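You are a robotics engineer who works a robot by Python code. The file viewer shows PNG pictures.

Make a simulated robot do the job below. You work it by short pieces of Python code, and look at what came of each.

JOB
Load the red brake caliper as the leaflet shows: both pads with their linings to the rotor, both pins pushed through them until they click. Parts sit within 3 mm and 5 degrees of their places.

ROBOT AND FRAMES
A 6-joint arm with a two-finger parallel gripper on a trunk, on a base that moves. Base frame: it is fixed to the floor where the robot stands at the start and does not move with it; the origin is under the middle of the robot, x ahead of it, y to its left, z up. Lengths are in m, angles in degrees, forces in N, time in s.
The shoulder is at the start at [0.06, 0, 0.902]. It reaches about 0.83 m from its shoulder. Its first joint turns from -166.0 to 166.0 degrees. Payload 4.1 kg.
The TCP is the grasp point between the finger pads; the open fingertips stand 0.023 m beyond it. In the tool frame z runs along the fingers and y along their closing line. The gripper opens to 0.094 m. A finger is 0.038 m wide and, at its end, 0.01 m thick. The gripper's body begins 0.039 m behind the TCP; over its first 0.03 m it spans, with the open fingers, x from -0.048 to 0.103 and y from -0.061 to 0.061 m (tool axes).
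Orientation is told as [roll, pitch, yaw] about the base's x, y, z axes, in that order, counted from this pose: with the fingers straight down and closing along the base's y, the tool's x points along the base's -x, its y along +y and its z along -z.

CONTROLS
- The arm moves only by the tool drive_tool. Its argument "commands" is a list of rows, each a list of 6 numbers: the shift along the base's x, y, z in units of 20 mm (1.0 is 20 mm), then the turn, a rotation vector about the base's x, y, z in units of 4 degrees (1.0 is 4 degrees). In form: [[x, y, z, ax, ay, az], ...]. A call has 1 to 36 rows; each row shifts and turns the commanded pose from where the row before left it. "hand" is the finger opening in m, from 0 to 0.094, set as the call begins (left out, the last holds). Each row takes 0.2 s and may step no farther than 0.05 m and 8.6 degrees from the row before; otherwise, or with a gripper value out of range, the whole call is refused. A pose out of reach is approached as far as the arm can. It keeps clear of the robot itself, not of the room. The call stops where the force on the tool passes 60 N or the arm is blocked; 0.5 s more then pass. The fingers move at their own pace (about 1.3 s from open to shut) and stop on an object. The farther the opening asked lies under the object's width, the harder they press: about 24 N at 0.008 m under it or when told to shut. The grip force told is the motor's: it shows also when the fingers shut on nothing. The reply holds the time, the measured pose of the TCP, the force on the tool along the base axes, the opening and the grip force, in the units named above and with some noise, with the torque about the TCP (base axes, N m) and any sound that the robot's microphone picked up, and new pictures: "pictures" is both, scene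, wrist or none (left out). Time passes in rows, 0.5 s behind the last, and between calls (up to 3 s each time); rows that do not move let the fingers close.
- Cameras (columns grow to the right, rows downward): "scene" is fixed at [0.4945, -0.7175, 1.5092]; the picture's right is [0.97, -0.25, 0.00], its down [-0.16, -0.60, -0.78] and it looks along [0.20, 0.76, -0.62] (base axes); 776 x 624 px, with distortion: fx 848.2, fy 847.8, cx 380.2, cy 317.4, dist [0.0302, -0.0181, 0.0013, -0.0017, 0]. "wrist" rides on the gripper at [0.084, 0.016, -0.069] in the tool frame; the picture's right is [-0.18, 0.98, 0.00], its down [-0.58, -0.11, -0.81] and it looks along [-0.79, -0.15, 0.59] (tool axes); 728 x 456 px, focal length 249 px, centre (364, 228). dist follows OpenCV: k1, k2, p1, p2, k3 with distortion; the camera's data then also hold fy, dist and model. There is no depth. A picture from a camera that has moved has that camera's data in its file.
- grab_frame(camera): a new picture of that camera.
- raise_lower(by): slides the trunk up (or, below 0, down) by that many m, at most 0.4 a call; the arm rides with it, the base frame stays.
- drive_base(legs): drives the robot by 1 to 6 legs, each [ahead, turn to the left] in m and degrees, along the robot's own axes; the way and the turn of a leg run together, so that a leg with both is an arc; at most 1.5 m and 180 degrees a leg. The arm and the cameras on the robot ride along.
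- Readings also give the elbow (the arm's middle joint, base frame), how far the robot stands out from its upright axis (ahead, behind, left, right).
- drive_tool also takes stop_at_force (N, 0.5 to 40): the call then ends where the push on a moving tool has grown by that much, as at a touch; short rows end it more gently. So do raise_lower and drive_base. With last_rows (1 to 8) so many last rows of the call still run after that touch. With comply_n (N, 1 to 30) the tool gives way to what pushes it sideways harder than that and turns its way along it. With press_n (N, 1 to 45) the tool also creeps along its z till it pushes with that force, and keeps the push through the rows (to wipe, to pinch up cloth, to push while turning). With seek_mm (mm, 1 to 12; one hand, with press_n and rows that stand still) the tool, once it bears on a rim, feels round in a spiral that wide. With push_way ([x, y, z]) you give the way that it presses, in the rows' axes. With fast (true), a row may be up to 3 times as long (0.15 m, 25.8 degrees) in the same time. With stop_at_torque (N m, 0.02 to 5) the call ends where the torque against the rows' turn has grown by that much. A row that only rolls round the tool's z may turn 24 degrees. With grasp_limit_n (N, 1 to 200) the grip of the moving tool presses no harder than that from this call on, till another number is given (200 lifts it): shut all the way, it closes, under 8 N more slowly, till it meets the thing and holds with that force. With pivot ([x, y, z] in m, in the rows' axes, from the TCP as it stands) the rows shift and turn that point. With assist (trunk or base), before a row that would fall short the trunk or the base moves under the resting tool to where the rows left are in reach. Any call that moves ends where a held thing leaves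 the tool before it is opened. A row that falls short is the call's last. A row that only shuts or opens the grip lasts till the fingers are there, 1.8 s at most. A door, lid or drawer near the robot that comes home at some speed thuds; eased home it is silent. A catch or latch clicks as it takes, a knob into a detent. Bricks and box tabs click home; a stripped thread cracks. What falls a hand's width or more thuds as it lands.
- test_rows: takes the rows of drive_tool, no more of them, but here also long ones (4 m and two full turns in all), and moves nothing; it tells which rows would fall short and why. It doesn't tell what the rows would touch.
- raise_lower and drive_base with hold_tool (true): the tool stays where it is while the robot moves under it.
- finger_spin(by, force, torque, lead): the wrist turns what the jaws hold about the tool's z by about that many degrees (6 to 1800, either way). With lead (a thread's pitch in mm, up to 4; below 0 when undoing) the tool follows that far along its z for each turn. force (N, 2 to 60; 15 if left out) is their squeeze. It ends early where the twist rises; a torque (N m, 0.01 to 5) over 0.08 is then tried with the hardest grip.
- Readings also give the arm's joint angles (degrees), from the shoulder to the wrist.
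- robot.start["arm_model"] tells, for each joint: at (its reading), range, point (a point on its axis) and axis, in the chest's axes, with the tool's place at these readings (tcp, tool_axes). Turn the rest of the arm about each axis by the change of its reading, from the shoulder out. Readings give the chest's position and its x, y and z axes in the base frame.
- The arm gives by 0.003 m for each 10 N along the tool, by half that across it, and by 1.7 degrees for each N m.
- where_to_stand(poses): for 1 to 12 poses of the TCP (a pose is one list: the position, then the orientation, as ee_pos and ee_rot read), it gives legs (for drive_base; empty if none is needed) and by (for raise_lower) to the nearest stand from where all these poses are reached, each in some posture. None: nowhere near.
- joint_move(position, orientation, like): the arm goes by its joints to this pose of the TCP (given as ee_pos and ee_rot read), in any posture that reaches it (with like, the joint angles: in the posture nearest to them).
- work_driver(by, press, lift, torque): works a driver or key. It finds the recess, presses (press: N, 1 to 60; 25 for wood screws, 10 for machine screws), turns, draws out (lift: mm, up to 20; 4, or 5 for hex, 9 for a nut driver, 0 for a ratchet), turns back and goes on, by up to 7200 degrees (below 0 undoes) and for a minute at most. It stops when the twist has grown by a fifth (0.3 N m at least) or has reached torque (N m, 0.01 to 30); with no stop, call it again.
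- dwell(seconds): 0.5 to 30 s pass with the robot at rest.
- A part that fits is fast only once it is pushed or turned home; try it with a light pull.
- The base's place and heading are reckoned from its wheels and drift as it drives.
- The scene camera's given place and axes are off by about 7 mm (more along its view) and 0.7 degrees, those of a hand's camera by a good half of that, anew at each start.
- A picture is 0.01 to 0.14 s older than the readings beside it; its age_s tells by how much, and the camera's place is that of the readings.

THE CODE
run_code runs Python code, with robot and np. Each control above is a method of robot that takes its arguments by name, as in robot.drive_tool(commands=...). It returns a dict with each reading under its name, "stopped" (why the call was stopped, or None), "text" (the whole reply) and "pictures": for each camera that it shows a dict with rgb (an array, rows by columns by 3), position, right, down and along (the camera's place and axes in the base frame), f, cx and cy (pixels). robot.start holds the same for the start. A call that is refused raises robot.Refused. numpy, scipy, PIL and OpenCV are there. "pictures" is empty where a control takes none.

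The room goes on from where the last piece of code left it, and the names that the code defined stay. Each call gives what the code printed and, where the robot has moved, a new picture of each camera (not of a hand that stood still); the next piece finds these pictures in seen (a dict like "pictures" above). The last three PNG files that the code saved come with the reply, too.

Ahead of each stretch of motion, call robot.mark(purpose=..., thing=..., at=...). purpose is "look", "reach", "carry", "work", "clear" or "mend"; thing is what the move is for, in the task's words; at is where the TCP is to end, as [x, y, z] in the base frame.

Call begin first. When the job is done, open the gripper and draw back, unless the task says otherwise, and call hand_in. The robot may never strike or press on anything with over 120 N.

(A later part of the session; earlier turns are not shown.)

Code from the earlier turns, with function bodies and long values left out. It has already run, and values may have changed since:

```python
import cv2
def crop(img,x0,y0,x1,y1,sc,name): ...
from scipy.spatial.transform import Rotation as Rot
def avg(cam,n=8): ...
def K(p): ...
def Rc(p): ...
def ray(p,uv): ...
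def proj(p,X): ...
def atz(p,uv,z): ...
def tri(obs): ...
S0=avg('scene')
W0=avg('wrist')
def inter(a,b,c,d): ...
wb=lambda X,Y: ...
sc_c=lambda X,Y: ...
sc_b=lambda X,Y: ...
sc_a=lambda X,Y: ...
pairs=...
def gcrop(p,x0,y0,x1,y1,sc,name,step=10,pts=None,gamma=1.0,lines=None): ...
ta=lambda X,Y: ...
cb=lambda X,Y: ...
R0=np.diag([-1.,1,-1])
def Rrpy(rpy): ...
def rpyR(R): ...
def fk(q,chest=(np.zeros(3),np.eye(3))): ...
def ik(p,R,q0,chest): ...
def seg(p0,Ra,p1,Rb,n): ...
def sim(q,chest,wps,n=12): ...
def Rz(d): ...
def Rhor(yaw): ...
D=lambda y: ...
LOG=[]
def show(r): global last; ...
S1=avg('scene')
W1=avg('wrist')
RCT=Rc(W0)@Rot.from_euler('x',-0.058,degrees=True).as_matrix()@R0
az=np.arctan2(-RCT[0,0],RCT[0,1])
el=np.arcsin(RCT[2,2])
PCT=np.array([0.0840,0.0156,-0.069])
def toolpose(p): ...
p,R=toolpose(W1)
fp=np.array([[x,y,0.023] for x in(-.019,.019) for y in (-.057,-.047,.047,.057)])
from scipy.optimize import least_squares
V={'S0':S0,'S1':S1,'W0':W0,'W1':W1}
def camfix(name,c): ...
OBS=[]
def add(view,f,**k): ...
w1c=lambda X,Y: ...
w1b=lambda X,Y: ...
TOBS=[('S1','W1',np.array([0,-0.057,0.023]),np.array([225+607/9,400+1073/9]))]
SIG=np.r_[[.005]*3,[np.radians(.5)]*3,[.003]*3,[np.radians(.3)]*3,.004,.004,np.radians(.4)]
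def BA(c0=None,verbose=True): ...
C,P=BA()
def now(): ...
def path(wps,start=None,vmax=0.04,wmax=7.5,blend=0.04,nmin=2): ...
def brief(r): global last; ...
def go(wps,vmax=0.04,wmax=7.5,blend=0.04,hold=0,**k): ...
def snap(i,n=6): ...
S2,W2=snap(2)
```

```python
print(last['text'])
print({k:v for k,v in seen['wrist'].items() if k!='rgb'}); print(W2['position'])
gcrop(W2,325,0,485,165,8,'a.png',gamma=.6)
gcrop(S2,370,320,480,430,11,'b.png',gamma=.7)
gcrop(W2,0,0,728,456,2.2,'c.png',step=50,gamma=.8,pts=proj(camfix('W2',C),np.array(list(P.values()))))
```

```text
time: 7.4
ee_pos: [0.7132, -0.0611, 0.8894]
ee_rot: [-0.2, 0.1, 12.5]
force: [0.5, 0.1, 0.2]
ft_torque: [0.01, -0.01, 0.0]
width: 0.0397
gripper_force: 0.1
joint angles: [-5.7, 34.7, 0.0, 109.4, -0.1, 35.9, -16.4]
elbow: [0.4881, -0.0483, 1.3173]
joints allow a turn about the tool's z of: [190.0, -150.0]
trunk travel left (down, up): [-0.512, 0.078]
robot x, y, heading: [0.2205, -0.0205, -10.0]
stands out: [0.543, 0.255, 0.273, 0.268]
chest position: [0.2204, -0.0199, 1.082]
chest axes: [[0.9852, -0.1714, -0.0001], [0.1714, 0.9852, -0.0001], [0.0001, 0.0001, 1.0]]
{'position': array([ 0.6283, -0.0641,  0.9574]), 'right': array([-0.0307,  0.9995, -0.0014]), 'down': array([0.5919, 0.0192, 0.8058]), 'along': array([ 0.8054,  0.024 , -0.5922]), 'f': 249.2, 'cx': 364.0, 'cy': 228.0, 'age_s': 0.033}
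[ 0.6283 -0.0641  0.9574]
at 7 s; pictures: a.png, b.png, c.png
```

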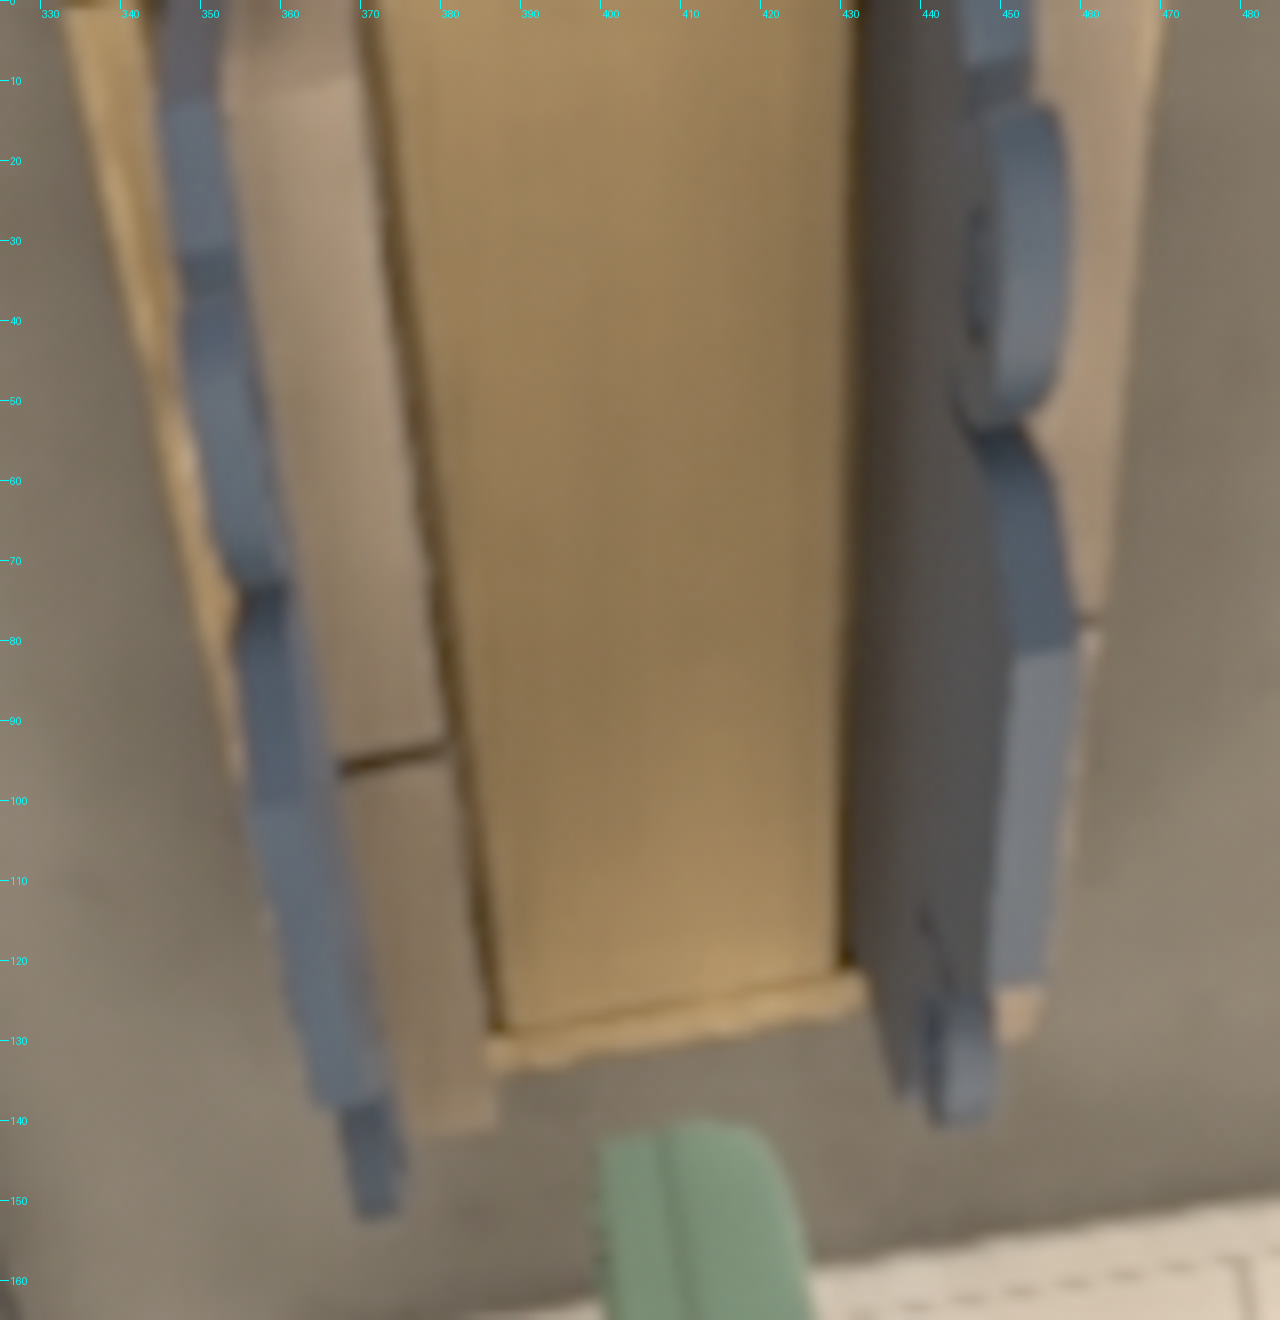

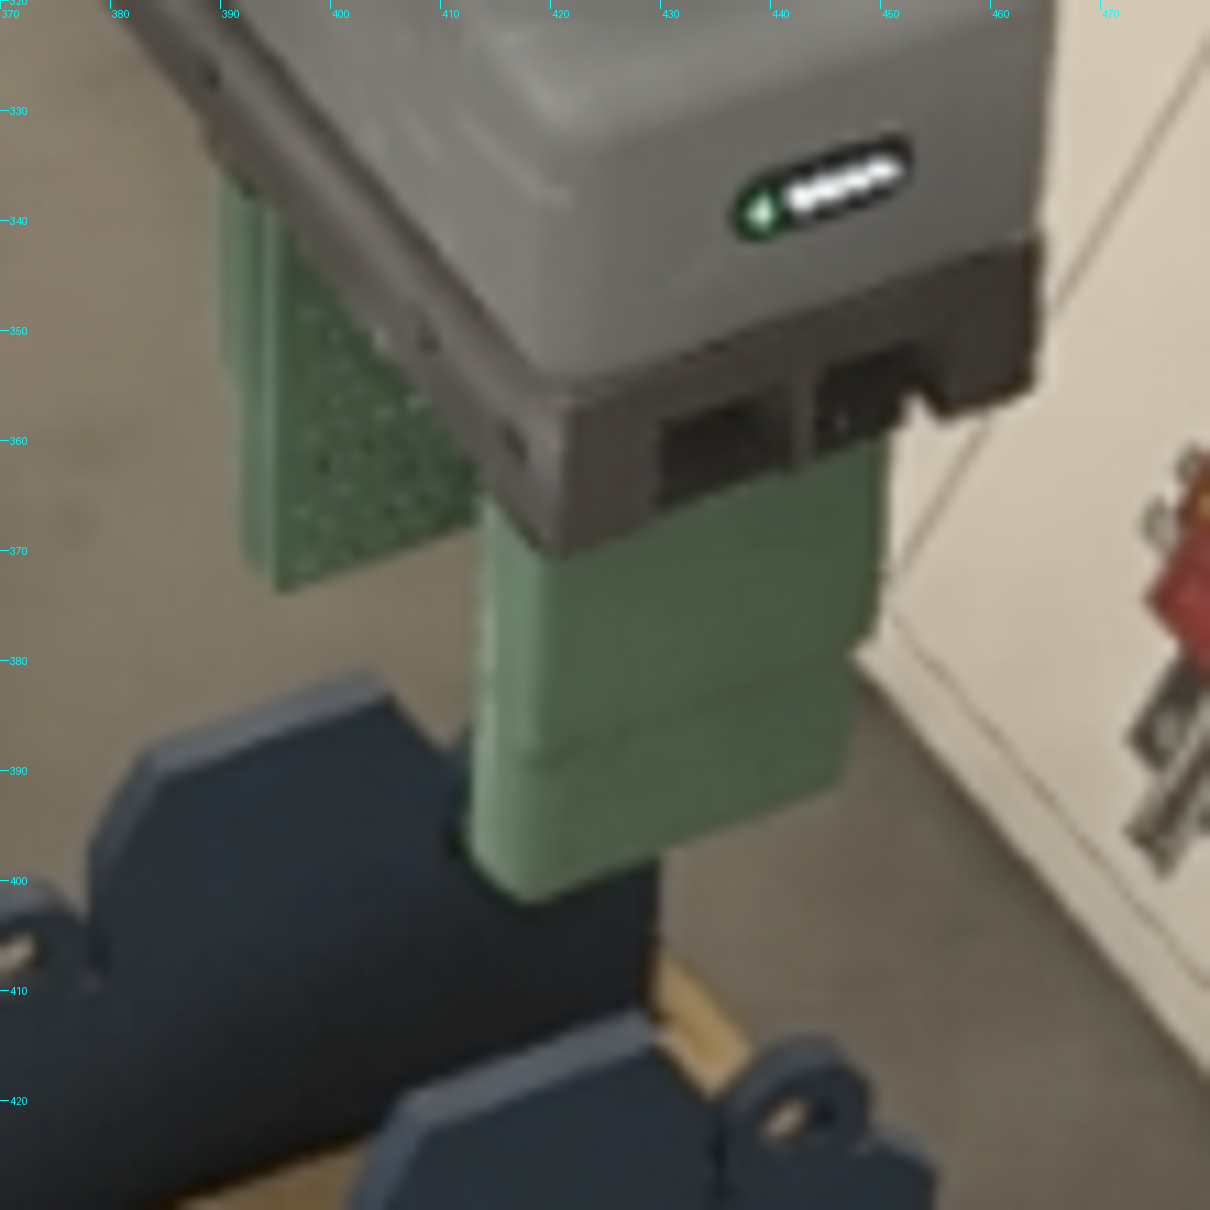

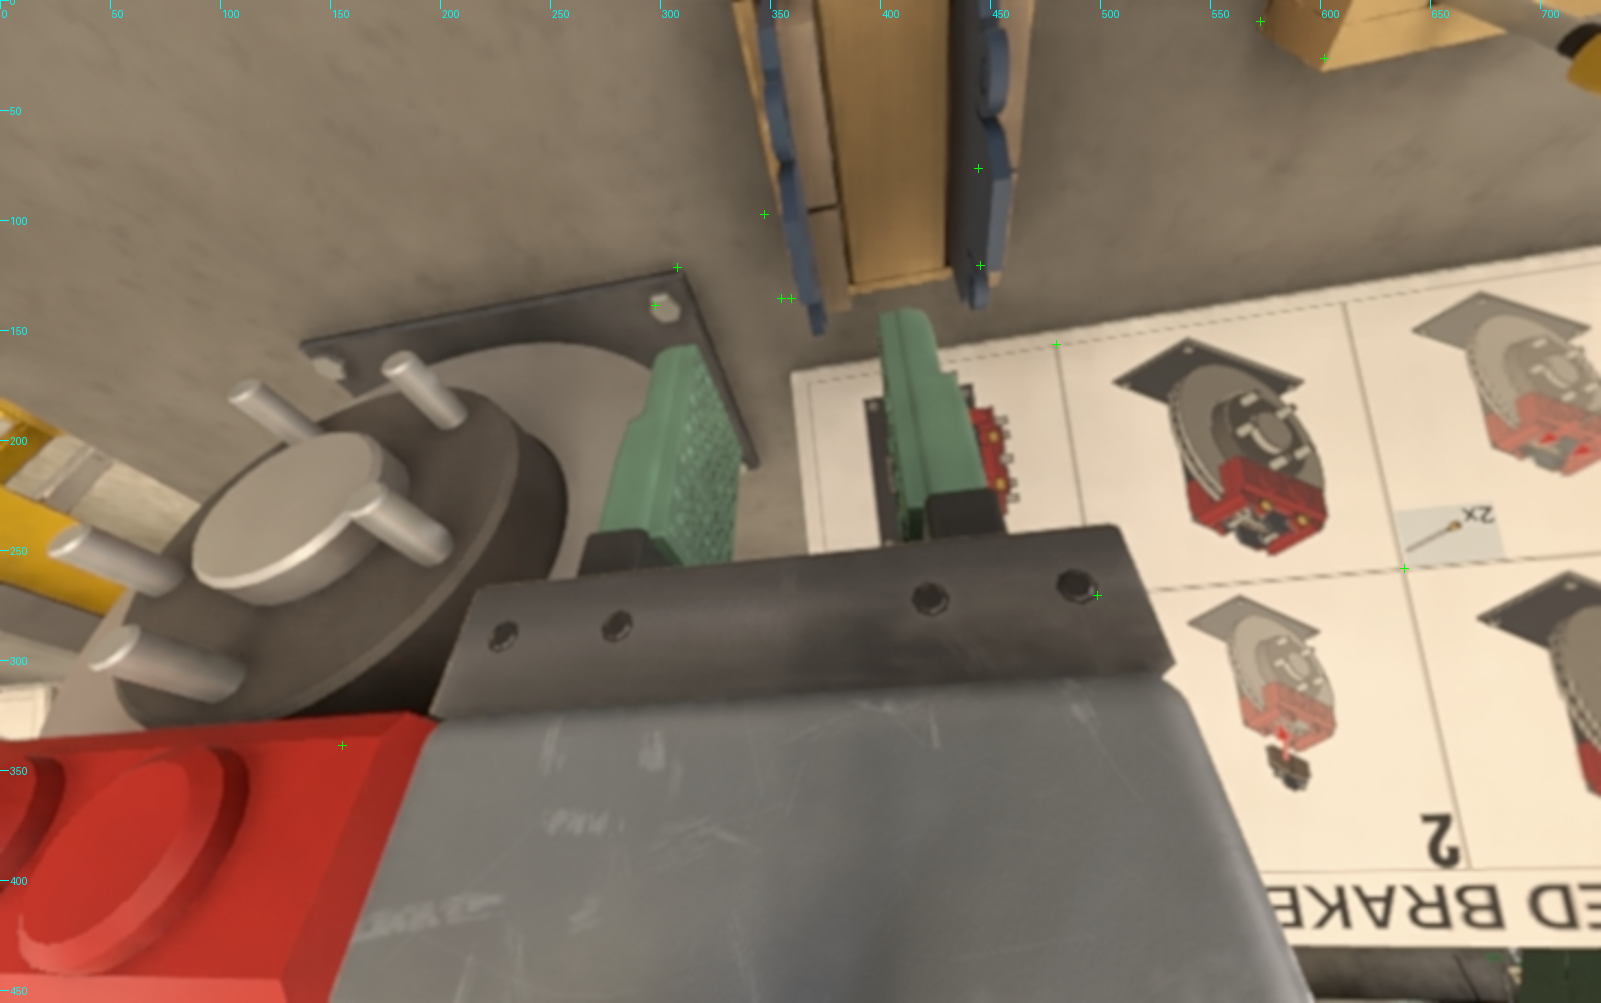

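```python
w2a=lambda X,Y:(325+X/8,Y/8); w2b=lambda X,Y:(180+X/3.4,Y/3.4); w2c=lambda X,Y:(X/2.2,Y/2.2); s2=lambda X,Y:(370+X/11,320+Y/11)
add('W2',w2a,A0=(248,811),A1=(313,1107),B0=(1016,657),B1=(990,990))
add('W2',w2b,plate0=(441,420),bolt0=(417,478),leaf3=(1020,536),leaf4=(1465,467))
add('W2',w2c,leaf_grid2=(1404,568),blk_top_far_right=(1322,71),blk_bot_far_right=(1262,30))
add('S0',sc_a,leaf4=(213,915)); add('W0',wb,leaf4=(490,920))
# the grid crossing at (1404,568) is the left one
OBS=[(v,'leaf_grid' if (v=='W2' and n=='leaf_grid2') else n,uv) for v,n,uv in OBS]
OBS=[o for o in OBS if o[1] not in('calBL',)]
PR={}  # name:(mean,sigma)
for i in range(15): PR[f'c{i}']=(0,SIG[i])
PR.update(fx=(0.0185,.001),fz=(0.023,.0005),fd=(0,.002),fz2=(-.02,.005),sx=(.026,.005),sz=(-.048,.005),sy1=(.018,.005),sy2=(.034,.005))
# tool-point observations: (view, pose view, function of params, pixel, sigma)
TO=[]
w0b=lambda X,Y:(150+X/3,100+Y/3)
for v,w,f,L in [('W1',.094,w1b,[(-1,'fz',(230,279)),(1,'fz',(1197,117)),(1,'fz2',(1372,560)),(-1,'fz2',(85,712))]),('W2',.04,w2b,[(-1,'fz',(463,535)),(1,'fz',(748,486)),(1,'fz2',(790,783))])]:
    for sg,zn,uv in L: TO.append((v,v,(lambda q,sg=sg,zn=zn,w=w:[q['fx'],sg*(w/2-q['fd']),q[zn]]),f(*uv),1.0))
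scr=[lambda q:[q['sx'],-q['sy2'],q['sz']],lambda q:[q['sx'],-q['sy1'],q['sz']],lambda q:[q['sx'],q['sy1'],q['sz']],lambda q:[q['sx'],q['sy2'],q['sz']]]
for f,uv in zip(scr,[(236,567),(391,554),(819,516),(1019,499)]): TO.append(('W1','W1',f,w0b(*uv),.5))
for i,uv in [(0,(515,443)),(1,(427,337)),(3,(210,75))]: TO.append(('S2','W2',scr[i],s2(*uv),.7))
TO.append(('S2','W2',lambda q:[q['fx'],.02-q['fd'],q['fz']],s2(277,594),.7))
TO.append(('S1','W1',lambda q:[0,-.0555+q['fd'],.0222],(225+607/9,400+1073/9),1.5))
TO.append(('S2','W2',lambda q:[0,-.0285+q['fd'],.0222],s2(686,848),1.))
TP={}
def tpose(v,q):
    if v not in TP: TP[v]=toolpose(V[v])
    t,R=TP[v]
    if v=='W0':
        Q=Rz(np.degrees(q['c14'])); return Q@t+np.array([q['c12'],q['c13'],0]),Q@R
    return t+np.array([q.get(v+a,0) for a in 'xyz']),R
def cam(v,q):
    p=dict(V[v]);c=np.array([q[f'c{i}'] for i in range(12)])
    if v[0]=='S': M=cv2.Rodrigues(c[3:6])[0]@Rc(p); pos=p['position']+c[:3]
    else:
        t,R=tpose(v,q); M=cv2.Rodrigues(c[9:12])[0]@RCT@R.T; pos=t+R@(PCT+c[6:9])
    p['position']=pos;p['right'],p['down'],p['along']=M; return p
EXTRA=[]
Q={k:v[0] for k,v in PR.items()}
def BA(verbose=True):
    global Q,P,SD
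    for v in V:
        if v[0]=='W' and v!='W0':
            for a in 'xyz': PR.setdefault(v+a,(0,.0004))
    keys=list(PR);mu=np.array([PR[k][0] for k in keys]);sg=np.array([PR[k][1] for k in keys]);nk=len(keys)
    names=sorted({n for v,n,uv in OBS if sum(1 for o in OBS if o[1]==n)>1})
    X0=np.array([tri([(cam(v,Q),uv) for v,m,uv in OBS if m==n])[0] for n in names])
    ob=[o for o in OBS if o[1] in names]; vs=sorted({o[0] for o in ob})
    grp={v:([names.index(o[1]) for o in ob if o[0]==v],np.array([o[2] for o in ob if o[0]==v])) for v in vs}
    def res(x):
        q=dict(zip(keys,x[:nk]));X=x[nk:].reshape(-1,3);r=[(x[:nk]-mu)/sg];cs={v:cam(v,q) for v in V}
        for v,(ix,uv) in grp.items(): r.append(((proj(cs[v],X[ix])-uv)/0.5).ravel())
        for v,pv,f,uv,s_ in TO:
            t,R=tpose(pv,q); r.append((proj(cs[v],t+R@np.array(f(q)))[0]-uv)/s_)
        for f in EXTRA: r.append(np.atleast_1d(f(q,dict(zip(names,X)),cs)))
        return np.concatenate(r)
    o=least_squares(res,np.r_[[Q.get(k,PR[k][0]) for k in keys],X0.ravel()],x_scale=0.01,loss='soft_l1',f_scale=2,max_nfev=25)
    Q=dict(zip(keys,o.x[:nk]));P=dict(zip(names,o.x[nk:].reshape(-1,3)))
    sd=np.sqrt(np.diag(np.linalg.inv(o.jac.T@o.jac)));SD=dict(zip(keys,sd[:nk]))
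    if verbose:
        print(', '.join(f'{k} {Q[k]*1000:.1f}±{SD[k]*1000:.1f}' for k in keys))
        for i,n in enumerate(names): print(n,P[n],np.round(sd[nk+3*i:nk+3*i+3]*1000,1),[(v,np.round(proj(cam(v,Q),P[n])[0]-uv,1).tolist()) for v,m,uv in ob if m==n])
        for v,pv,f,uv,s_ in TO:
            t,R=tpose(pv,Q); print(v,np.round(proj(cam(v,Q),t+R@np.array(f(Q)))[0]-uv,1),end=' ')
EXTRA.append(lambda q,X,cs:np.array([X['A0'][2]-X['A1'][2],X['B0'][2]-X['B1'][2],X['A0'][2]-X['B0'][2],X['leaf3'][2]-X['leaf4'][2],X['leaf_grid'][2]-X['leaf_grid2'][2]])/.0003)
BA()
```

```text
Traceback (most recent call last):
  File "code12", line 65, in <module>
    BA()
    ~~^^
  File "code12", line 46, in BA
    X0=np.array([tri([(cam(v,Q),uv) for v,m,uv in OBS if m==n])[0] for n in names])
                       ~~~^^^^^
  File "code12", line 35, in cam
    t,R=tpose(v,q); M=cv2.Rodrigues(c[9:12])[0]@RCT@R.T; pos=t+R@(PCT+c[6:9])
                      ~~~~~~~~~~~~~^^^^^^^^^
cv2.error: OpenCV(4.12.0) /io/opencv/modules/calib3d/src/calibration_base.cpp:151: error: (-210:Unsupported format or combination of formats) The matrices must have 32f or 64f data type in function 'Rodrigues'
at 7 s; pictures: none, as the robot has not moved
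```

```python
Q={k:float(v) for k,v in Q.items()}
BA()
```

```text
c0 1.3±2.3, c1 1.9±2.3, c2 -0.9±2.9, c3 8.1±2.0, c4 -1.5±2.5, c5 -3.3±3.3, c6 7.1±0.9, c7 1.3±0.3, c8 -8.7±0.9, c9 3.8±2.3, c10 1.9±2.1, c11 -8.3±1.5, c12 -3.0±2.1, c13 0.7±2.3, c14 0.9±3.2, fx 18.1±0.8, fz 22.9±0.5, fd -0.4±0.3, fz2 -27.5±0.7, sx 25.9±0.8, sz -47.0±0.7, sy1 21.2±0.2, sy2 38.7±0.4, W1x 0.2±0.4, W1y 0.1±0.4, W1z 0.1±0.4, W2x -0.6±0.5, W2y -0.1±0.4, W2z 0.4±0.5
A0 [ 0.7015 -0.0671  0.8077] [1.  0.6 1.1] [('W1', [0.9, 0.1]), ('S0', [0.0, 0.2]), ('W2', [-0.3, 0.1])]
A1 [ 0.728  -0.0613  0.8077] [1.1 0.6 1.1] [('W1', [1.3, -0.0]), ('S0', [0.5, 0.1]), ('W2', [-0.4, -0.2])]
B0 [ 0.6885 -0.0093  0.8077] [1.  0.7 1.1] [('W1', [0.4, 0.0]), ('S0', [0.6, 0.1]), ('W2', [-0.2, -0.2])]
B1 [ 0.7154 -0.0031  0.8078] [1.1 0.7 1.1] [('W1', [0.1, 0.5]), ('S0', [-0.3, 0.2]), ('W2', [0.0, -0.1])]
blk_bot_far_right [0.6759 0.1041 0.714 ] [1.2 1.6 2.2] [('S0', [0.1, 1.0]), ('W0', [0.3, 0.3]), ('W2', [0.1, 0.1])]
blk_bot_near_right [0.6478 0.1002 0.7131] [1.4 2.  2.3] [('S0', [0.1, 0.1]), ('W0', [0.1, 0.0])]
blk_top_far_right [0.6759 0.1016 0.7569] [1.2 1.6 2. ] [('S0', [0.4, 0.7]), ('W0', [-0.3, 0.1]), ('W2', [0.4, 0.1])]
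blk_top_near_left [0.6253 0.1933 0.7571] [1.5 2.6 2.2] [('S0', [0.1, -0.3]), ('W0', [-0.1, -0.3])]
blk_top_near_right [0.6472 0.0981 0.754 ] [1.4 2.1 2.1] [('S0', [0.3, 0.8]), ('W0', [0.7, 0.3])]
bolt0 [ 0.782  -0.1253  0.7342] [1.3 0.8 1.4] [('W1', [0.6, -0.5]), ('S0', [0.4, -0.0]), ('W2', [-0.3, -0.0])]
calBR [ 0.7871 -0.2996  0.9334] [1.5 0.9 1.5] [('S0', [0.0, -0.3]), ('W1', [-0.4, -0.3])]
head1 [0.647  0.1762 0.8131] [1.5 2.3 1.8] [('S0', [0.0, -0.4]), ('W0', [-0.1, -0.3])]
head2 [0.6571 0.1268 0.8128] [1.4 2.  1.7] [('S0', [0.1, -0.0]), ('W0', [0.0, -0.1])]
hole1 [0.6451 0.1734 0.7569] [1.5 2.4 2.1] [('S0', [-0.0, -0.5]), ('W0', [-0.3, -0.4])]
hole2 [0.656  0.1245 0.7569] [1.4 2.1 2.1] [('S0', [-0.0, -0.4]), ('W0', [-0.3, -0.3])]
leaf3 [0.8028 0.0763 0.7302] [1.7 1.4 2. ] [('W1', [-1.3, -0.2]), ('S0', [-0.2, 0.4]), ('W2', [0.4, -0.3])]
leaf4 [0.7749 0.209  0.7295] [1.7 2.2 2. ] [('W2', [0.7, 0.7]), ('S0', [-0.3, 0.0]), ('W0', [-0.4, 0.8])]
leaf_grid [0.8408 0.2259 0.8408] [2.  2.1 1.6] [('S0', [0.2, -0.4]), ('W0', [-0.1, -0.5]), ('W2', [0.0, 0.0])]
leaf_grid2 [0.8698 0.095  0.8409] [1.8 1.5 1.6] [('S0', [0.6, -0.3]), ('W0', [0.7, -0.2]), ('W1', [-0.5, -1.0])]
plate0 [ 0.768  -0.1165  0.7249] [1.3 0.7 1.4] [('W1', [0.3, 0.3]), ('S0', [-0.3, 0.3]), ('W2', [0.0, 0.2])]
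tr0 [ 0.6511 -0.0974  0.7599] [3.1 2.8 4.7] [('W1', [-0.4, 1.1]), ('S0', [-6.0, -0.3])]
tr1 [ 0.7676 -0.0668  0.7492] [2.5 2.4 3.6] [('W1', [-0.7, 1.1]), ('S0', [-1.5, -0.3])]
tray_top_corner [0.6415 0.0067 0.7386] [1.3 1.6 2. ] [('S0', [0.0, 0.2]), ('W0', [0.2, 0.1])]
W1 [-0.2 -0.3] W1 [0.2 0. ] W1 [ 0.2 -0. ] W1 [-0.4 -1.5] W2 [ 0.2 -0.2] W2 [-0.3  0.4] W2 [0.3 0.9] W1 [-0.   0.1] W1 [ 0.1 -0.1] W1 [0.1 0.1] W1 [-0.3 -0. ] S2 [0.3 0.6] S2 [0.  0.2] S2 [-7.  -8.5] S2 [0.7 0.3] S1 [3.9 0.3] S2 [-0.4 -1. ]
at 7 s; pictures: none, as the robot has not moved
```

```python
OBS=[o for o in OBS if o[1] not in('tr0','tr1')]
TO[13]=('S2','W2',scr[2],TO[13][3],.7)
PR.update(sa=(0.,.012),wa=(0.,.008),sf=(0.,.004),wf=(0.,.004))
def cam(v,q):
    p=dict(V[v]);c=np.array([q[f'c{i}'] for i in range(12)],float)
    if v[0]=='S':
        M=cv2.Rodrigues(c[3:6])[0]@Rc(p); pos=p['position']+c[:3]+M[2]*q.get('sa',0); k=1+q.get('sf',0); p['fy']*=k
    else:
        t,R=tpose(v,q); M=cv2.Rodrigues(c[9:12])[0]@RCT@R.T; pos=t+R@(PCT+c[6:9])+M[2]*q.get('wa',0); k=1+q.get('wf',0)
    p['f']*=k
    p['position']=pos;p['right'],p['down'],p['along']=M; return p
BA()
def onplane(p,uv,X0,n):
    o,v=ray(p,uv);return o+v*np.dot(X0-o,n)/np.dot(v,n)
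def ab(y): y=np.radians(y);return np.array([np.cos(y),np.sin(y),0]),np.array([-np.sin(y),np.cos(y),0])
Sc=cam('S0',Q)
d=atz(Sc,ta(1075,665),.745)-atz(Sc,ta(412,925),.745);print('\nyaw',np.degrees(np.arctan2(d[1],d[0])))
d=atz(cam('W2',Q),w2a(838,965),.74)-atz(cam('W2',Q),w2a(848,10),.74);print('yaw',np.degrees(np.arctan2(d[1],d[0])))
a_,b_=ab(12.5);cA=(P['A0']+P['A1'])/2
for n,uv in dict(h0=(537,633),h1=(966,470),sh0=(414,765),sh1=(1080,510),t0=(614,562),t1=(905,458),b0=(412,925),b1=(1075,665),n0=(602,655),n1=(905,535)).items():
    X=onplane(Sc,ta(*uv),cA,b_)-cA;print(n,round(X@a_,4),round(X[2],4))
for n,uv in dict(groove_in=(340,770),groove_out=(447,750)).items():
    X=onplane(cam('W2',Q),w2a(*uv),cA,a_)-cA;print(n,round(X@b_,4),round(X[2],4))
X=atz(cam('W2',Q),w2a(1078,648),P['B0'][2])-P['B0'];print('thick',X@b_,X@a_)
```

```text
c0 5.6±2.1, c1 -1.1±3.7, c2 1.0±3.3, c3 8.3±1.9, c4 3.1±2.1, c5 -4.1±3.1, c6 -0.6±2.5, c7 0.2±0.5, c8 -3.5±1.9, c9 3.5±2.2, c10 5.1±2.2, c11 -9.0±1.4, c12 -0.4±2.0, c13 0.1±2.3, c14 3.7±3.1, fx 18.4±0.7, fz 23.0±0.5, fd -1.1±0.3, fz2 -28.3±0.7, sx 25.9±0.8, sz -47.8±0.7, sy1 21.8±0.2, sy2 39.7±0.4, W1x 0.0±0.4, W1y 0.0±0.4, W1z -0.1±0.4, W2x -0.1±0.4, W2y -0.0±0.4, W2z 0.2±0.4, sa -2.7±6.3, wa -11.7±3.3, sf -1.5±3.8, wf 1.7±3.2
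A0 [ 0.7019 -0.067   0.8063] [1.  0.5 1. ] [('W1', [0.3, 0.1]), ('S0', [-0.2, 0.3]), ('W2', [-0.1, 0.1])]
A1 [ 0.7288 -0.0612  0.8063] [1.  0.6 1.1] [('W1', [0.8, 0.2]), ('S0', [0.4, 0.3]), ('W2', [-0.2, -0.2])]
B0 [ 0.6888 -0.0084  0.8063] [1.  0.7 1.1] [('W1', [0.3, -0.2]), ('S0', [0.4, 0.1]), ('W2', [-0.1, -0.1])]
B1 [ 0.7161 -0.0021  0.8063] [1.  0.7 1.1] [('W1', [-0.0, 0.4]), ('S0', [-0.2, 0.1]), ('W2', [0.1, -0.1])]
blk_bot_far_right [0.675  0.1026 0.7166] [1.1 1.6 2.1] [('S0', [0.1, 0.2]), ('W0', [0.7, 0.2]), ('W2', [-0.2, -0.1])]
blk_bot_near_right [0.6463 0.0971 0.7163] [1.4 1.9 2.2] [('S0', [-0.0, -0.1]), ('W0', [-0.1, -0.1])]
blk_top_far_right [0.6749 0.0999 0.7595] [1.1 1.6 1.9] [('S0', [0.3, -0.0]), ('W0', [0.1, 0.1]), ('W2', [0.0, -0.1])]
blk_top_near_left [0.6233 0.1885 0.761 ] [1.4 2.4 2. ] [('S0', [-0.0, -0.1]), ('W0', [-0.0, -0.0])]
blk_top_near_right [0.6458 0.0952 0.757 ] [1.3 1.9 2. ] [('S0', [0.2, 0.6]), ('W0', [0.5, 0.3])]
bolt0 [ 0.7826 -0.1261  0.7331] [1.3 0.7 1.4] [('W1', [0.2, -0.3]), ('S0', [0.2, -0.0]), ('W2', [-0.1, 0.0])]
calBR [ 0.7904 -0.3     0.931 ] [1.6 0.9 1.6] [('S0', [0.1, -0.2]), ('W1', [-0.3, -0.2])]
head1 [0.6456 0.1726 0.816 ] [1.4 2.2 1.7] [('S0', [-0.0, -0.0]), ('W0', [-0.0, -0.0])]
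head2 [0.6559 0.1241 0.8153] [1.3 1.9 1.6] [('S0', [0.0, 0.0]), ('W0', [0.0, 0.0])]
hole1 [0.6433 0.1693 0.7604] [1.4 2.3 2. ] [('S0', [-0.1, -0.4]), ('W0', [-0.3, -0.2])]
hole2 [0.6545 0.1213 0.76  ] [1.4 2.  2. ] [('S0', [-0.2, -0.5]), ('W0', [-0.4, -0.3])]
leaf3 [0.8034 0.0768 0.7301] [1.6 1.4 1.9] [('W1', [-0.8, -0.0]), ('S0', [0.0, -0.1]), ('W2', [0.5, -0.1])]
leaf4 [0.7744 0.208  0.73  ] [1.6 2.1 1.9] [('W2', [0.3, 0.2]), ('S0', [-0.0, 0.3]), ('W0', [-0.3, 0.2])]
leaf_grid [0.8393 0.2232 0.8427] [1.9 2.2 1.5] [('S0', [-0.2, 0.0]), ('W0', [-0.0, -0.2]), ('W2', [-0.0, 0.3])]
leaf_grid2 [0.8689 0.0929 0.8427] [1.8 1.5 1.5] [('S0', [0.1, -0.3]), ('W0', [0.4, 0.1]), ('W1', [-0.5, -0.4])]
plate0 [ 0.7685 -0.1172  0.7237] [1.3 0.7 1.5] [('W1', [-0.1, 0.5]), ('S0', [-0.6, 0.3]), ('W2', [0.2, 0.2])]
tray_top_corner [0.6406 0.0048 0.7407] [1.2 1.6 2. ] [('S0', [-0.1, -0.3]), ('W0', [-0.3, -0.2])]
W1 [ 0.1 -0.2] W1 [-0.2 -0.1] W1 [-0.5  0.1] W1 [-0.2 -1.3] W2 [-0.4 -0.1] W2 [0.1 0.2] W2 [0.7 0.9] W1 [-0.   0.1] W1 [ 0.  -0.1] W1 [0.  0.1] W1 [-0.1 -0.1] S2 [0.1 0.5] S2 [-0.3 -0.1] S2 [ 0.  -0.1] S2 [-0.  -0.1] S1 [ 0.7 -0.4] S2 [-0.6 -1. ] 
yaw 12.016771331226934
yaw 12.701138305292377
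h0 -0.0323 -0.02
h1 0.0316 -0.0206
sh0 -0.0502 -0.0358
sh1 0.05 -0.037
t0 -0.0212 -0.0123
t1 0.022 -0.0138
b0 -0.0506 -0.0666
b1 0.051 -0.0677
n0 -0.0227 -0.0289
n1 0.0226 -0.0285
groove_in 0.0055 -0.0323
groove_out 0.0158 -0.0319
thick 0.004653384163327241 0.00032036971489595703
at 7 s; pictures: none, as the robot has not moved
```

```python
gA=np.array([0.7148,-0.0617,0.8095])
robot.mark(purpose='reach',thing='first brake pad',at=gA.tolist())
go([(gA,D(12.4))],vmax=0.02,hand=0.03)
S3,W3=snap(3)
gcrop(W3,260,60,560,280,5,'a.png',gamma=.6,step=20,pts=proj(cam('W3',Q),np.array(list(P.values()))))
gcrop(S3,360,370,480,490,10,'b.png',gamma=.7)
```

```text
time: 9.1; ee_pos: [0.7142, -0.0598, 0.8121]; ee_rot: [-0.2, 0.0, 12.5]; force: [-0.5, -0.2, 0.4]; ft_torque: [-0.01, 0.03, -0.02]; width: 0.0296; gripper_force: 0.0; joint angles: [-5.9, 46.1, 0.0, 106.9, -0.1, 27.0, -16.2]; joints allow a turn about the tool's z of: [190.0, -150.0]; chest position: [0.2203, -0.02, 1.082]
stopped None pose [ 0.7156 -0.0602  0.8106] [-0.1126 -0.0585 12.2057]
at 9 s; pictures: scene, wrist, a.png, b.png
```

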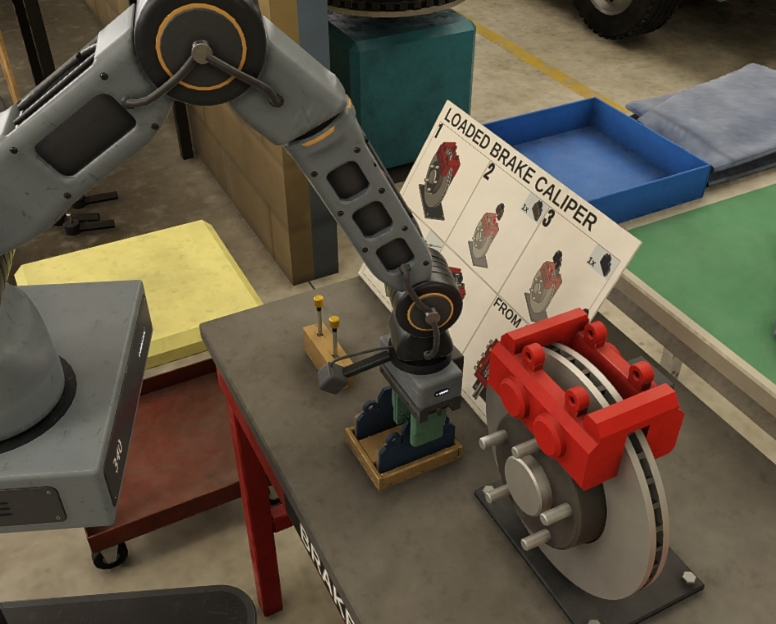

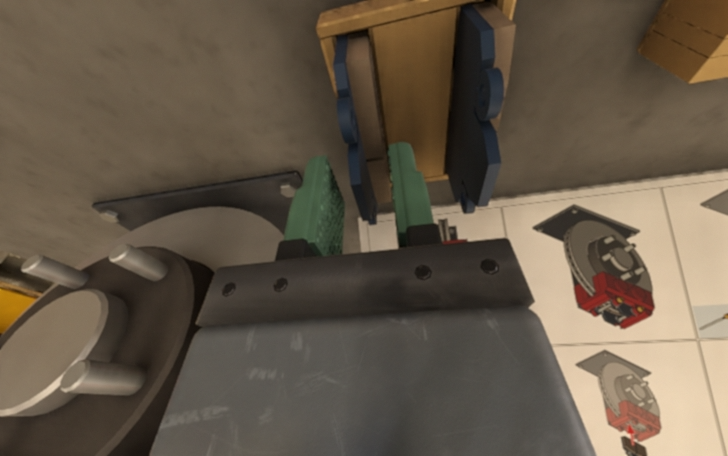

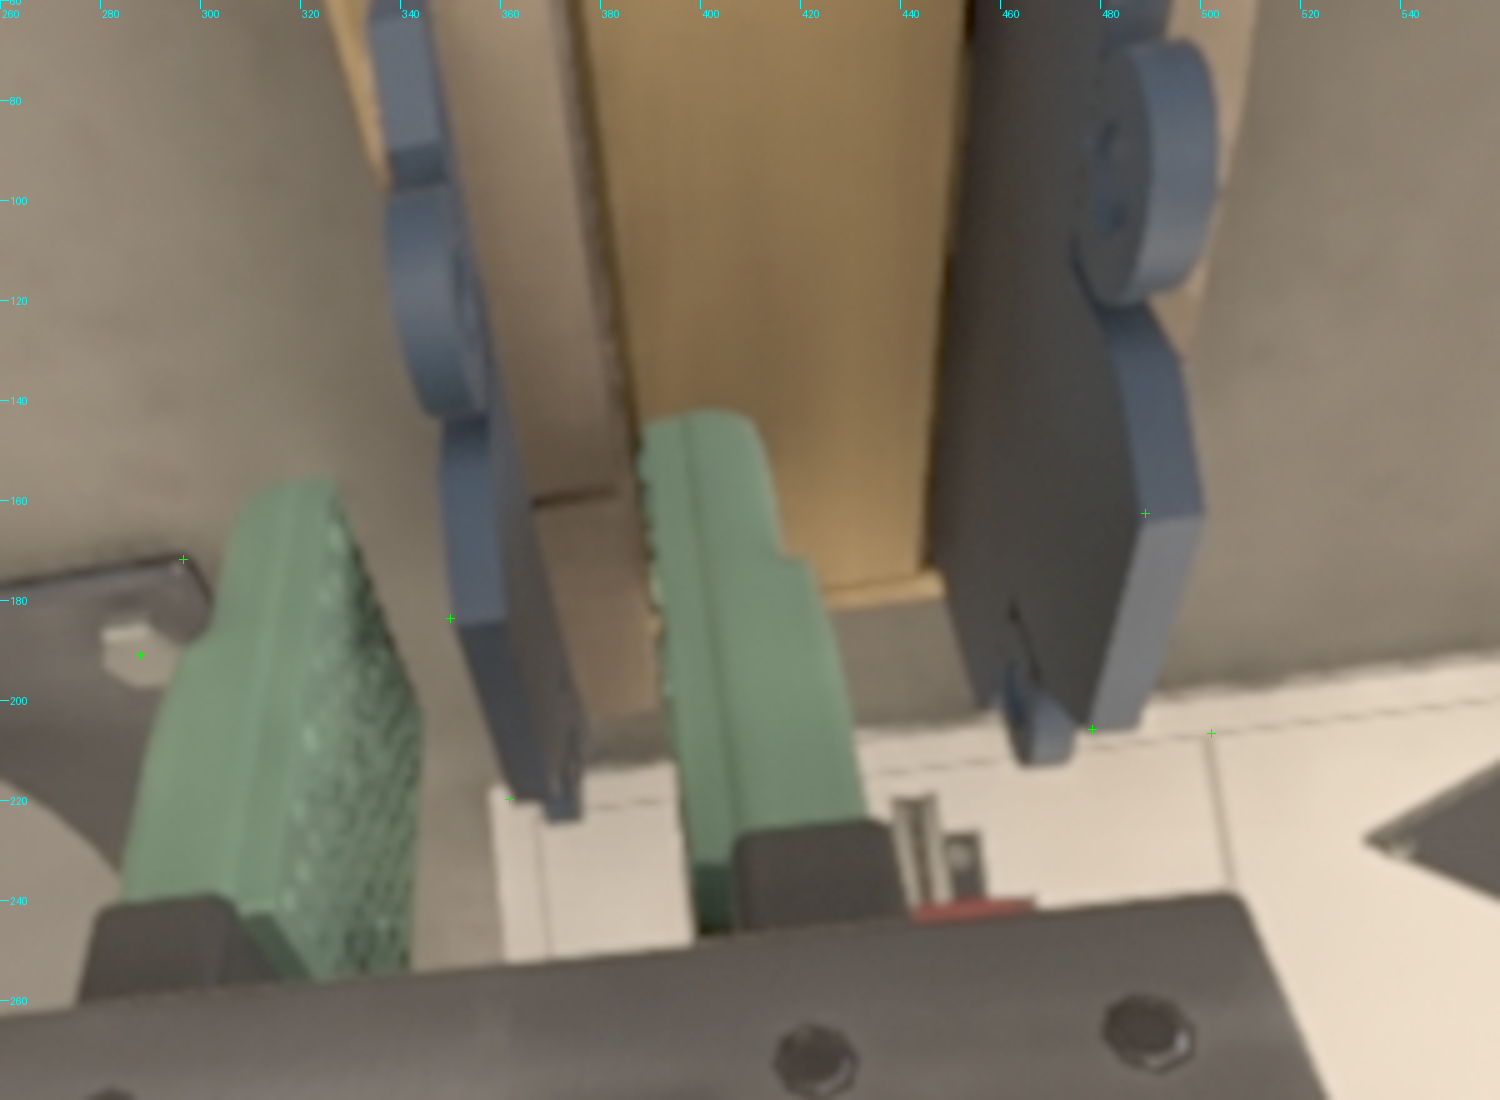

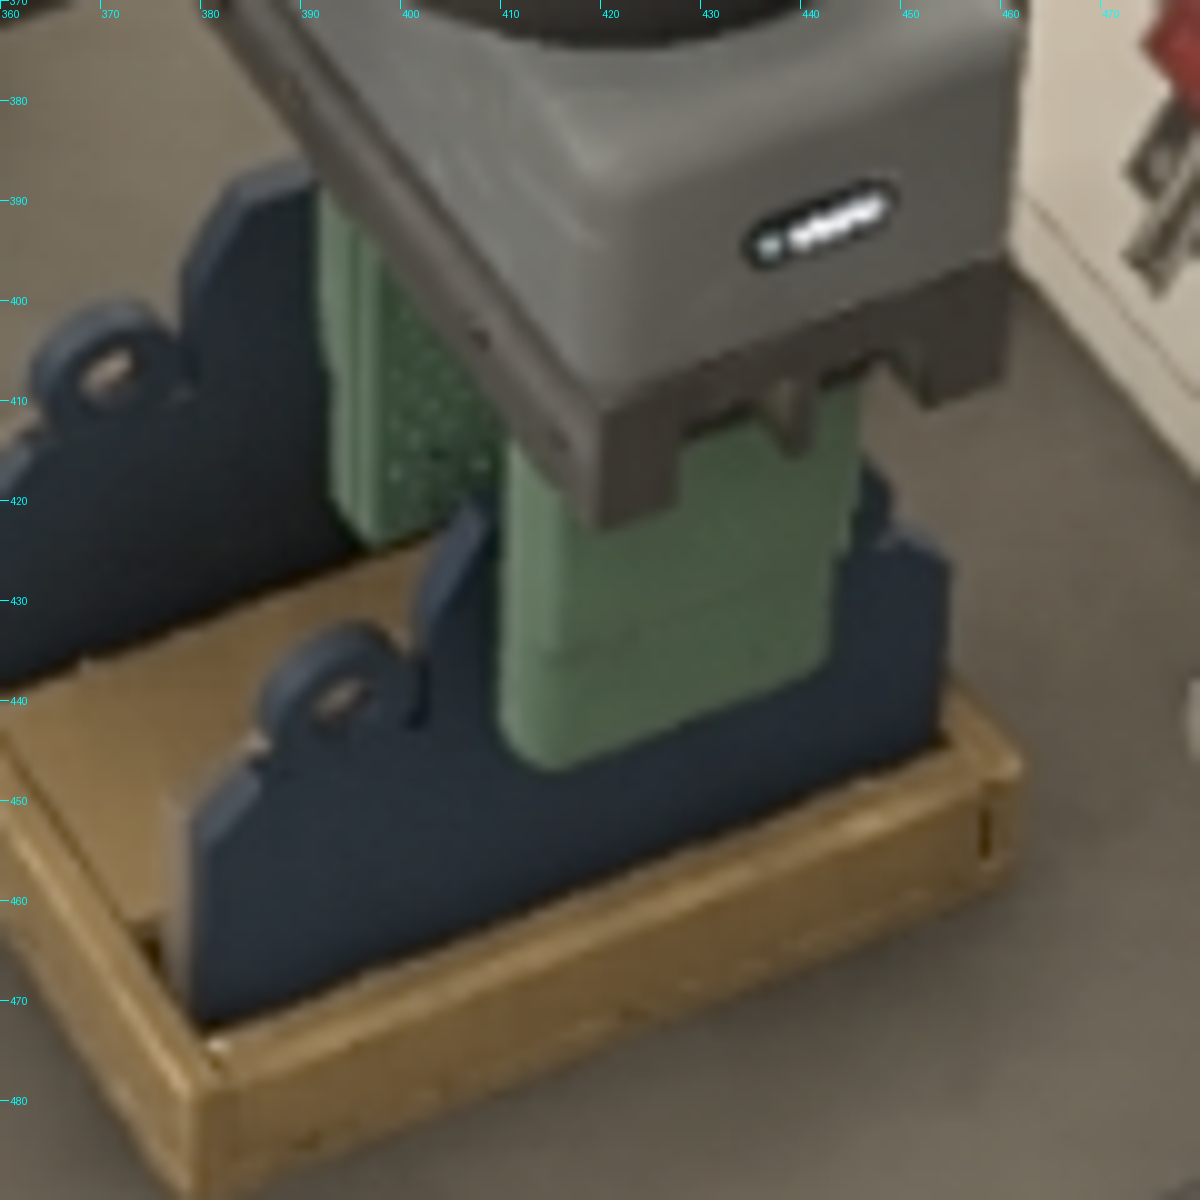

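```python
w3=lambda X,Y:(260+X/5,60+Y/5); s3=lambda X,Y:(360+X/10,370+Y/10)
add('W3',w3,A0=(455,625),A1=(510,803),B0=(1141,521),B1=(1090,731),plate0=(185,556),bolt0=(139,655),leaf3=(1207,737))
for i,uv in [(0,(557,438)),(1,(481,336))]: TO.append(('S3','W3',scr[i],s3(*uv),.7))
TO.append(('S3','W3',lambda q:[q['fx'],.015-q['fd'],q['fz']],s3(380,547),.7))
for sg,zn,uv in [(-1,'fz',(333,478)),(1,'fz',(642,424)),(1,'fz2',(695,864))]: TO.append(('W3','W3',(lambda q,sg=sg,zn=zn:[q['fx'],sg*(.015-q['fd']),q[zn]]),w3(*uv),1.0))
BA(False)
cA=(P['A0']+P['A1'])/2+.0025*b_; cB=(P['B0']+P['B1'])/2+.0025*b_
t,R=tpose('W3',Q);print(cA,cB,R.T@(cA-t))
CMD=[np.array([0.7162,-0.0601,0.8112]),D(12.4)]
def go(wps,vmax=0.04,wmax=7.5,blend=0.04,hold=0,pre=0,**k):
    global CMD
    r=robot.drive_tool(commands=[[0]*6]*pre+path(wps,start=CMD,vmax=vmax,wmax=wmax,blend=blend)+[[0]*6]*hold,**k);brief(r)
    Rl=CMD[1]
    for p_,R_ in wps: Rl=Rl if R_ is None else R_
    CMD=[np.array(wps[-1][0],float),Rl] if not r['stopped'] else list(now())
    print('meas-cmd mm',(now()[0]-CMD[0])*1000)
    return r
d=cA-t; d[2]=-0.001
go([(CMD[0]+d,None)],hand=0.0,hold=4)
```

```text
[ 0.7151 -0.0616  0.8064] [ 0.7022 -0.0029  0.8064] [ 0.0005 -0.0012  0.0043]
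time: 11.0; ee_pos: [0.7142, -0.0608, 0.8099]; ee_rot: [0.1, -0.1, 12.9]; force: [-0.9, 0.8, 4.4]; mean force: [-1.03, 1.22, 3.28]; ft_torque: [0.13, 0.0, 0.03]; width: 0.0046; gripper_force: 24.1; joint angles: [-5.6, 46.3, 0.0, 106.6, 0.2, 27.2, -17.3]; joints allow a turn about the tool's z of: [190.0, -150.0]; chest position: [0.2201, -0.0199, 1.082]
stopped None pose [ 0.714  -0.0609  0.81  ] [ 0.1492  0.0671 12.6307]
meas-cmd mm [-1.9772  0.547  -0.2388]
at 11 s; pictures: scene, wrist
```

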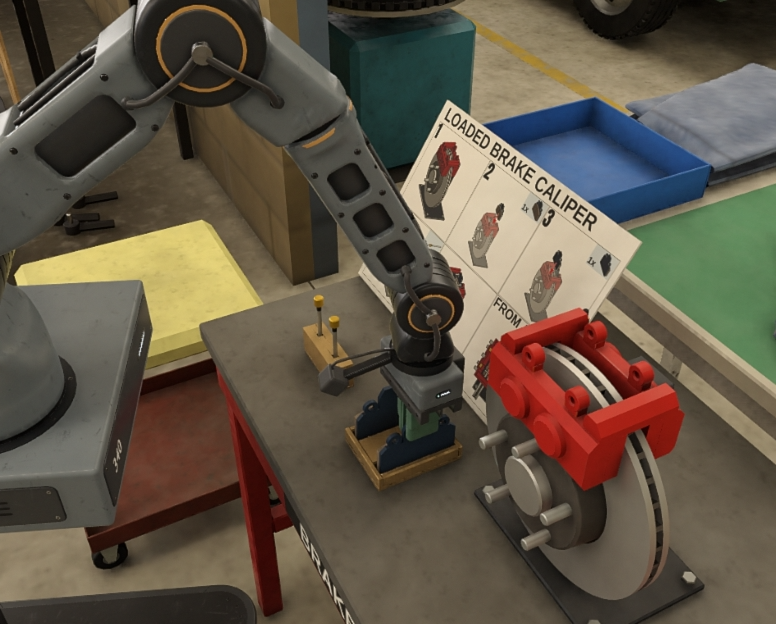

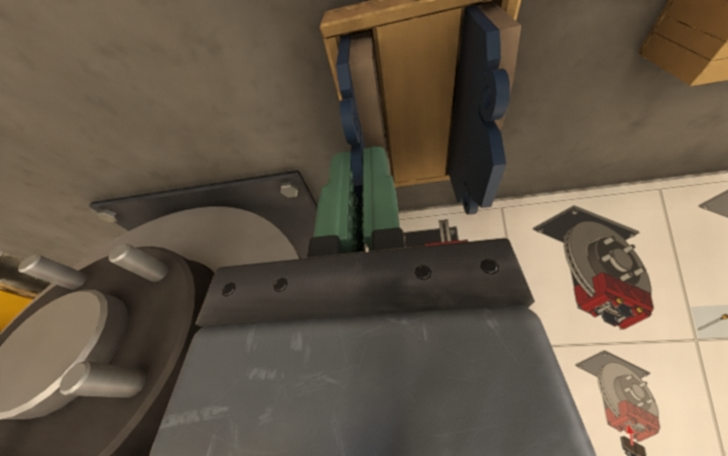

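```python
S4,W4=snap(4)
PR.update(kx=(.816,.03),ky=(-.217,.03),kz=(1.0,.03),kyaw=(np.radians(12.5),.1),U1=(.055,.02),U2=(.047,.02),U3=(.044,.02),Uo=(.042,.02),Ui=(.03,.02),Us=(.013,.01),Lv=(.07,.02),V0=(.052,.02),V1=(.064,.02),Vh=(.032,.01),wb=(.07,.03),w2=(.02,.02),w3=(.012,.02),wt=(.005,.02),ws=(.015,.02))
def K2W(q,L):
    return np.array([q['kx'],q['ky'],q['kz']])+np.array(L,float)@Rz(np.degrees(q['kyaw'])).T
KP={'BR':'-U1,-Lv,-wb','BL':'-U1,Lv,-wb','c2R':'-U1,-Lv,-w2','c2L':'-U1,Lv,-w2','c3R':'-U2,-Lv,-w3','c3L':'-U2,Lv,-w3','f2R':'U1,-Lv,-w2','f3R':'U2,-Lv,-w3','f2L':'U1,Lv,-w2',
'Rno':'-U3,-V1,wt','Rni':'-U3,-V0,wt','Rfo':'U3,-V1,wt','Rfi':'U3,-V0,wt','Lno':'-U3,V1,wt','Lni':'-U3,V0,wt','Lfo':'U3,V1,wt','Lfi':'U3,V0,wt',
'hnL':'-Uo,Vh,0','hnR':'-Uo,-Vh,0','hfL':'Ui,Vh,0','hfR':'Ui,-Vh,0','sn':'-Us,-Lv,-ws','sf':'Us,-Lv,-ws','sb':'-Us,-Lv,-wb','Lnb':'-U3,V0,-w3'}
KO=[]
def addk(v,f,**k):
    for n,uv in k.items(): KO.append((v,n,np.array(f(*uv))))
addk('S0',cb,BR=(728,1336),BL=(57,583),c2R=(762,1082),c2L=(82,362),c3R=(833,1005),c3L=(127,300),f2R=(1432,797),Rno=(820,867),Rni=(757,803),Rfo=(1365,640),Rfi=(1298,580),Lni=(240,283),Lno=(192,232),Lfi=(750,100),Lfo=(695,53),hnL=(337,393),hnR=(642,706),hfL=(770,235),hfR=(1091,525),sn=(1037,940),sf=(1190,875),sb=(957,1232),Lnb=(243,380))
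addk('W1',w1b,BR=(1077,533)); addk('W2',w2c,BL=(408,712)); addk('W1',w1c,BL=(298,1075))
OBS=[o for o in OBS if o[1]!='calBR']
def kres(q,X,cs):
    r=[]
    for v in sorted({o[0] for o in KO}):
        oo=[o for o in KO if o[0]==v]
        r.append(((proj(cs[v],K2W(q,[eval(KP[o[1]],{},q) for o in oo]))-np.array([o[2] for o in oo]))/.5).ravel())
    return np.concatenate(r)
EXTRA.append(kres)
def rep():
    print(', '.join(f'{k} {Q[k]*1000:.1f}±{SD[k]*1000:.1f}' for k in Q if k[0]!='W'),'yaw',np.degrees(Q['kyaw']))
    print([(v,n,np.round(proj(cam(v,Q),K2W(Q,eval(KP[n],{},Q)))[0]-uv,1).tolist()) for v,n,uv in KO])
BA(False);rep()
t,R=tpose('W4',Q); print('tab top in tool',R.T@(cA-t))
```

```text
c0 6.7±1.8, c1 -1.4±3.7, c2 1.5±3.3, c3 8.3±1.5, c4 4.1±1.8, c5 -5.3±2.7, c6 -0.6±2.5, c7 0.2±0.5, c8 -3.5±1.9, c9 3.9±1.9, c10 5.3±2.0, c11 -9.1±1.4, c12 -0.4±1.9, c13 0.6±2.2, c14 3.5±3.1, fx 18.7±0.7, fz 23.0±0.5, fd -1.1±0.2, fz2 -28.5±0.6, sx 26.1±0.7, sz -48.1±0.7, sy1 21.9±0.2, sy2 39.8±0.3, sa -5.0±5.8, wa -12.3±3.2, sf -1.0±3.7, wf 2.6±3.2, kx 823.3±1.0, ky -216.3±0.6, kz 999.4±0.9, kyaw 219.4±3.6, U1 51.7±0.4, U2 44.2±0.6, U3 42.0±0.3, Uo 41.9±0.5, Ui 28.5±0.5, Us 12.5±0.4, Lv 74.5±0.3, V0 54.1±0.3, V1 66.3±0.3, Vh 32.4±0.3, wb 67.8±0.7, w2 22.1±0.6, w3 13.7±0.7, wt 2.7±0.4, ws 16.8±0.6 yaw 12.572515920270734
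[('S0', 'BR', [-1.8, -0.3]), ('S0', 'BL', [0.2, 2.5]), ('S0', 'c2R', [1.0, 0.3]), ('S0', 'c2L', [0.1, -0.5]), ('S0', 'c3R', [-0.5, 1.4]), ('S0', 'c3L', [0.9, -0.7]), ('S0', 'f2R', [-0.5, 0.2]), ('S0', 'Rno', [0.2, -0.0]), ('S0', 'Rni', [0.0, -0.1]), ('S0', 'Rfo', [-0.1, -0.1]), ('S0', 'Rfi', [-0.2, -0.1]), ('S0', 'Lni', [0.4, 0.2]), ('S0', 'Lno', [-0.0, 0.1]), ('S0', 'Lfi', [0.0, 0.1]), ('S0', 'Lfo', [0.1, -0.0]), ('S0', 'hnL', [-0.1, 0.3]), ('S0', 'hnR', [0.1, -0.1]), ('S0', 'hfL', [-0.2, -0.1]), ('S0', 'hfR', [0.1, -0.1]), ('S0', 'sn', [-0.3, 0.3]), ('S0', 'sf', [0.6, -0.2]), ('S0', 'sb', [1.0, -1.5]), ('S0', 'Lnb', [-1.6, -0.4]), ('W1', 'BR', [-0.5, -0.4]), ('W2', 'BL', [-0.0, 0.2]), ('W1', 'BL', [0.1, -1.1])]
tab top in tool [-0.001  -0.0009  0.0036]
at 11 s; pictures: none, as the robot has not moved
```

```python
ky=np.degrees(Q['kyaw'])
tgt=K2W(Q,[0.0248,0,0.024])
robot.mark(purpose='carry',thing='first brake pad (far slot)',at=tgt.round(4).tolist())
over=K2W(Q,[0.0248,0,0.117])
wps=[([0.7152,-0.0612,0.93],D(12.6)),([0.725,-0.07,1.135],D(50)),(K2W(Q,[0.01,0.03,0.135]),D(ky+80)),(over,D(ky+90))]
rows=path(wps,start=CMD,blend=.05);print(len(rows));print(robot.test_rows(commands=rows)['text'])
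go(wps,blend=.05,hold=2)
S5,W5=snap(5)
kp=K2W(Q,[eval(e,{},Q) for e in KP.values()])
gcrop(W5,230,0,560,260,4.6,'a.png',gamma=.7,step=20,pts=proj(cam('W5',Q),kp))
gcrop(S5,540,220,700,420,7,'b.png',gamma=.7)
```

```text
17
every row is in reach
time: 15.0; ee_pos: [0.8461, -0.2129, 1.1176]; ee_rot: [0.1, -0.3, 102.6]; force: [0.1, 0.5, -2.9]; mean force: [-0.04, -0.44, -2.98]; ft_torque: [0.0, -0.02, 0.01]; width: 0.0046; gripper_force: 23.4; joint angles: [8.1, 48.8, 0.0, 41.7, 0.2, 89.8, -120.6]; joints allow a turn about the tool's z of: [290.0, -50.0]; chest position: [0.2204, -0.02, 1.082]
stopped None pose [ 0.8461 -0.2128  1.1153] [  0.0736  -0.2998 102.5495]
meas-cmd mm [-1.4427 -1.8803 -1.079 ]
at 15 s; pictures: scene, wrist, a.png, b.png
```

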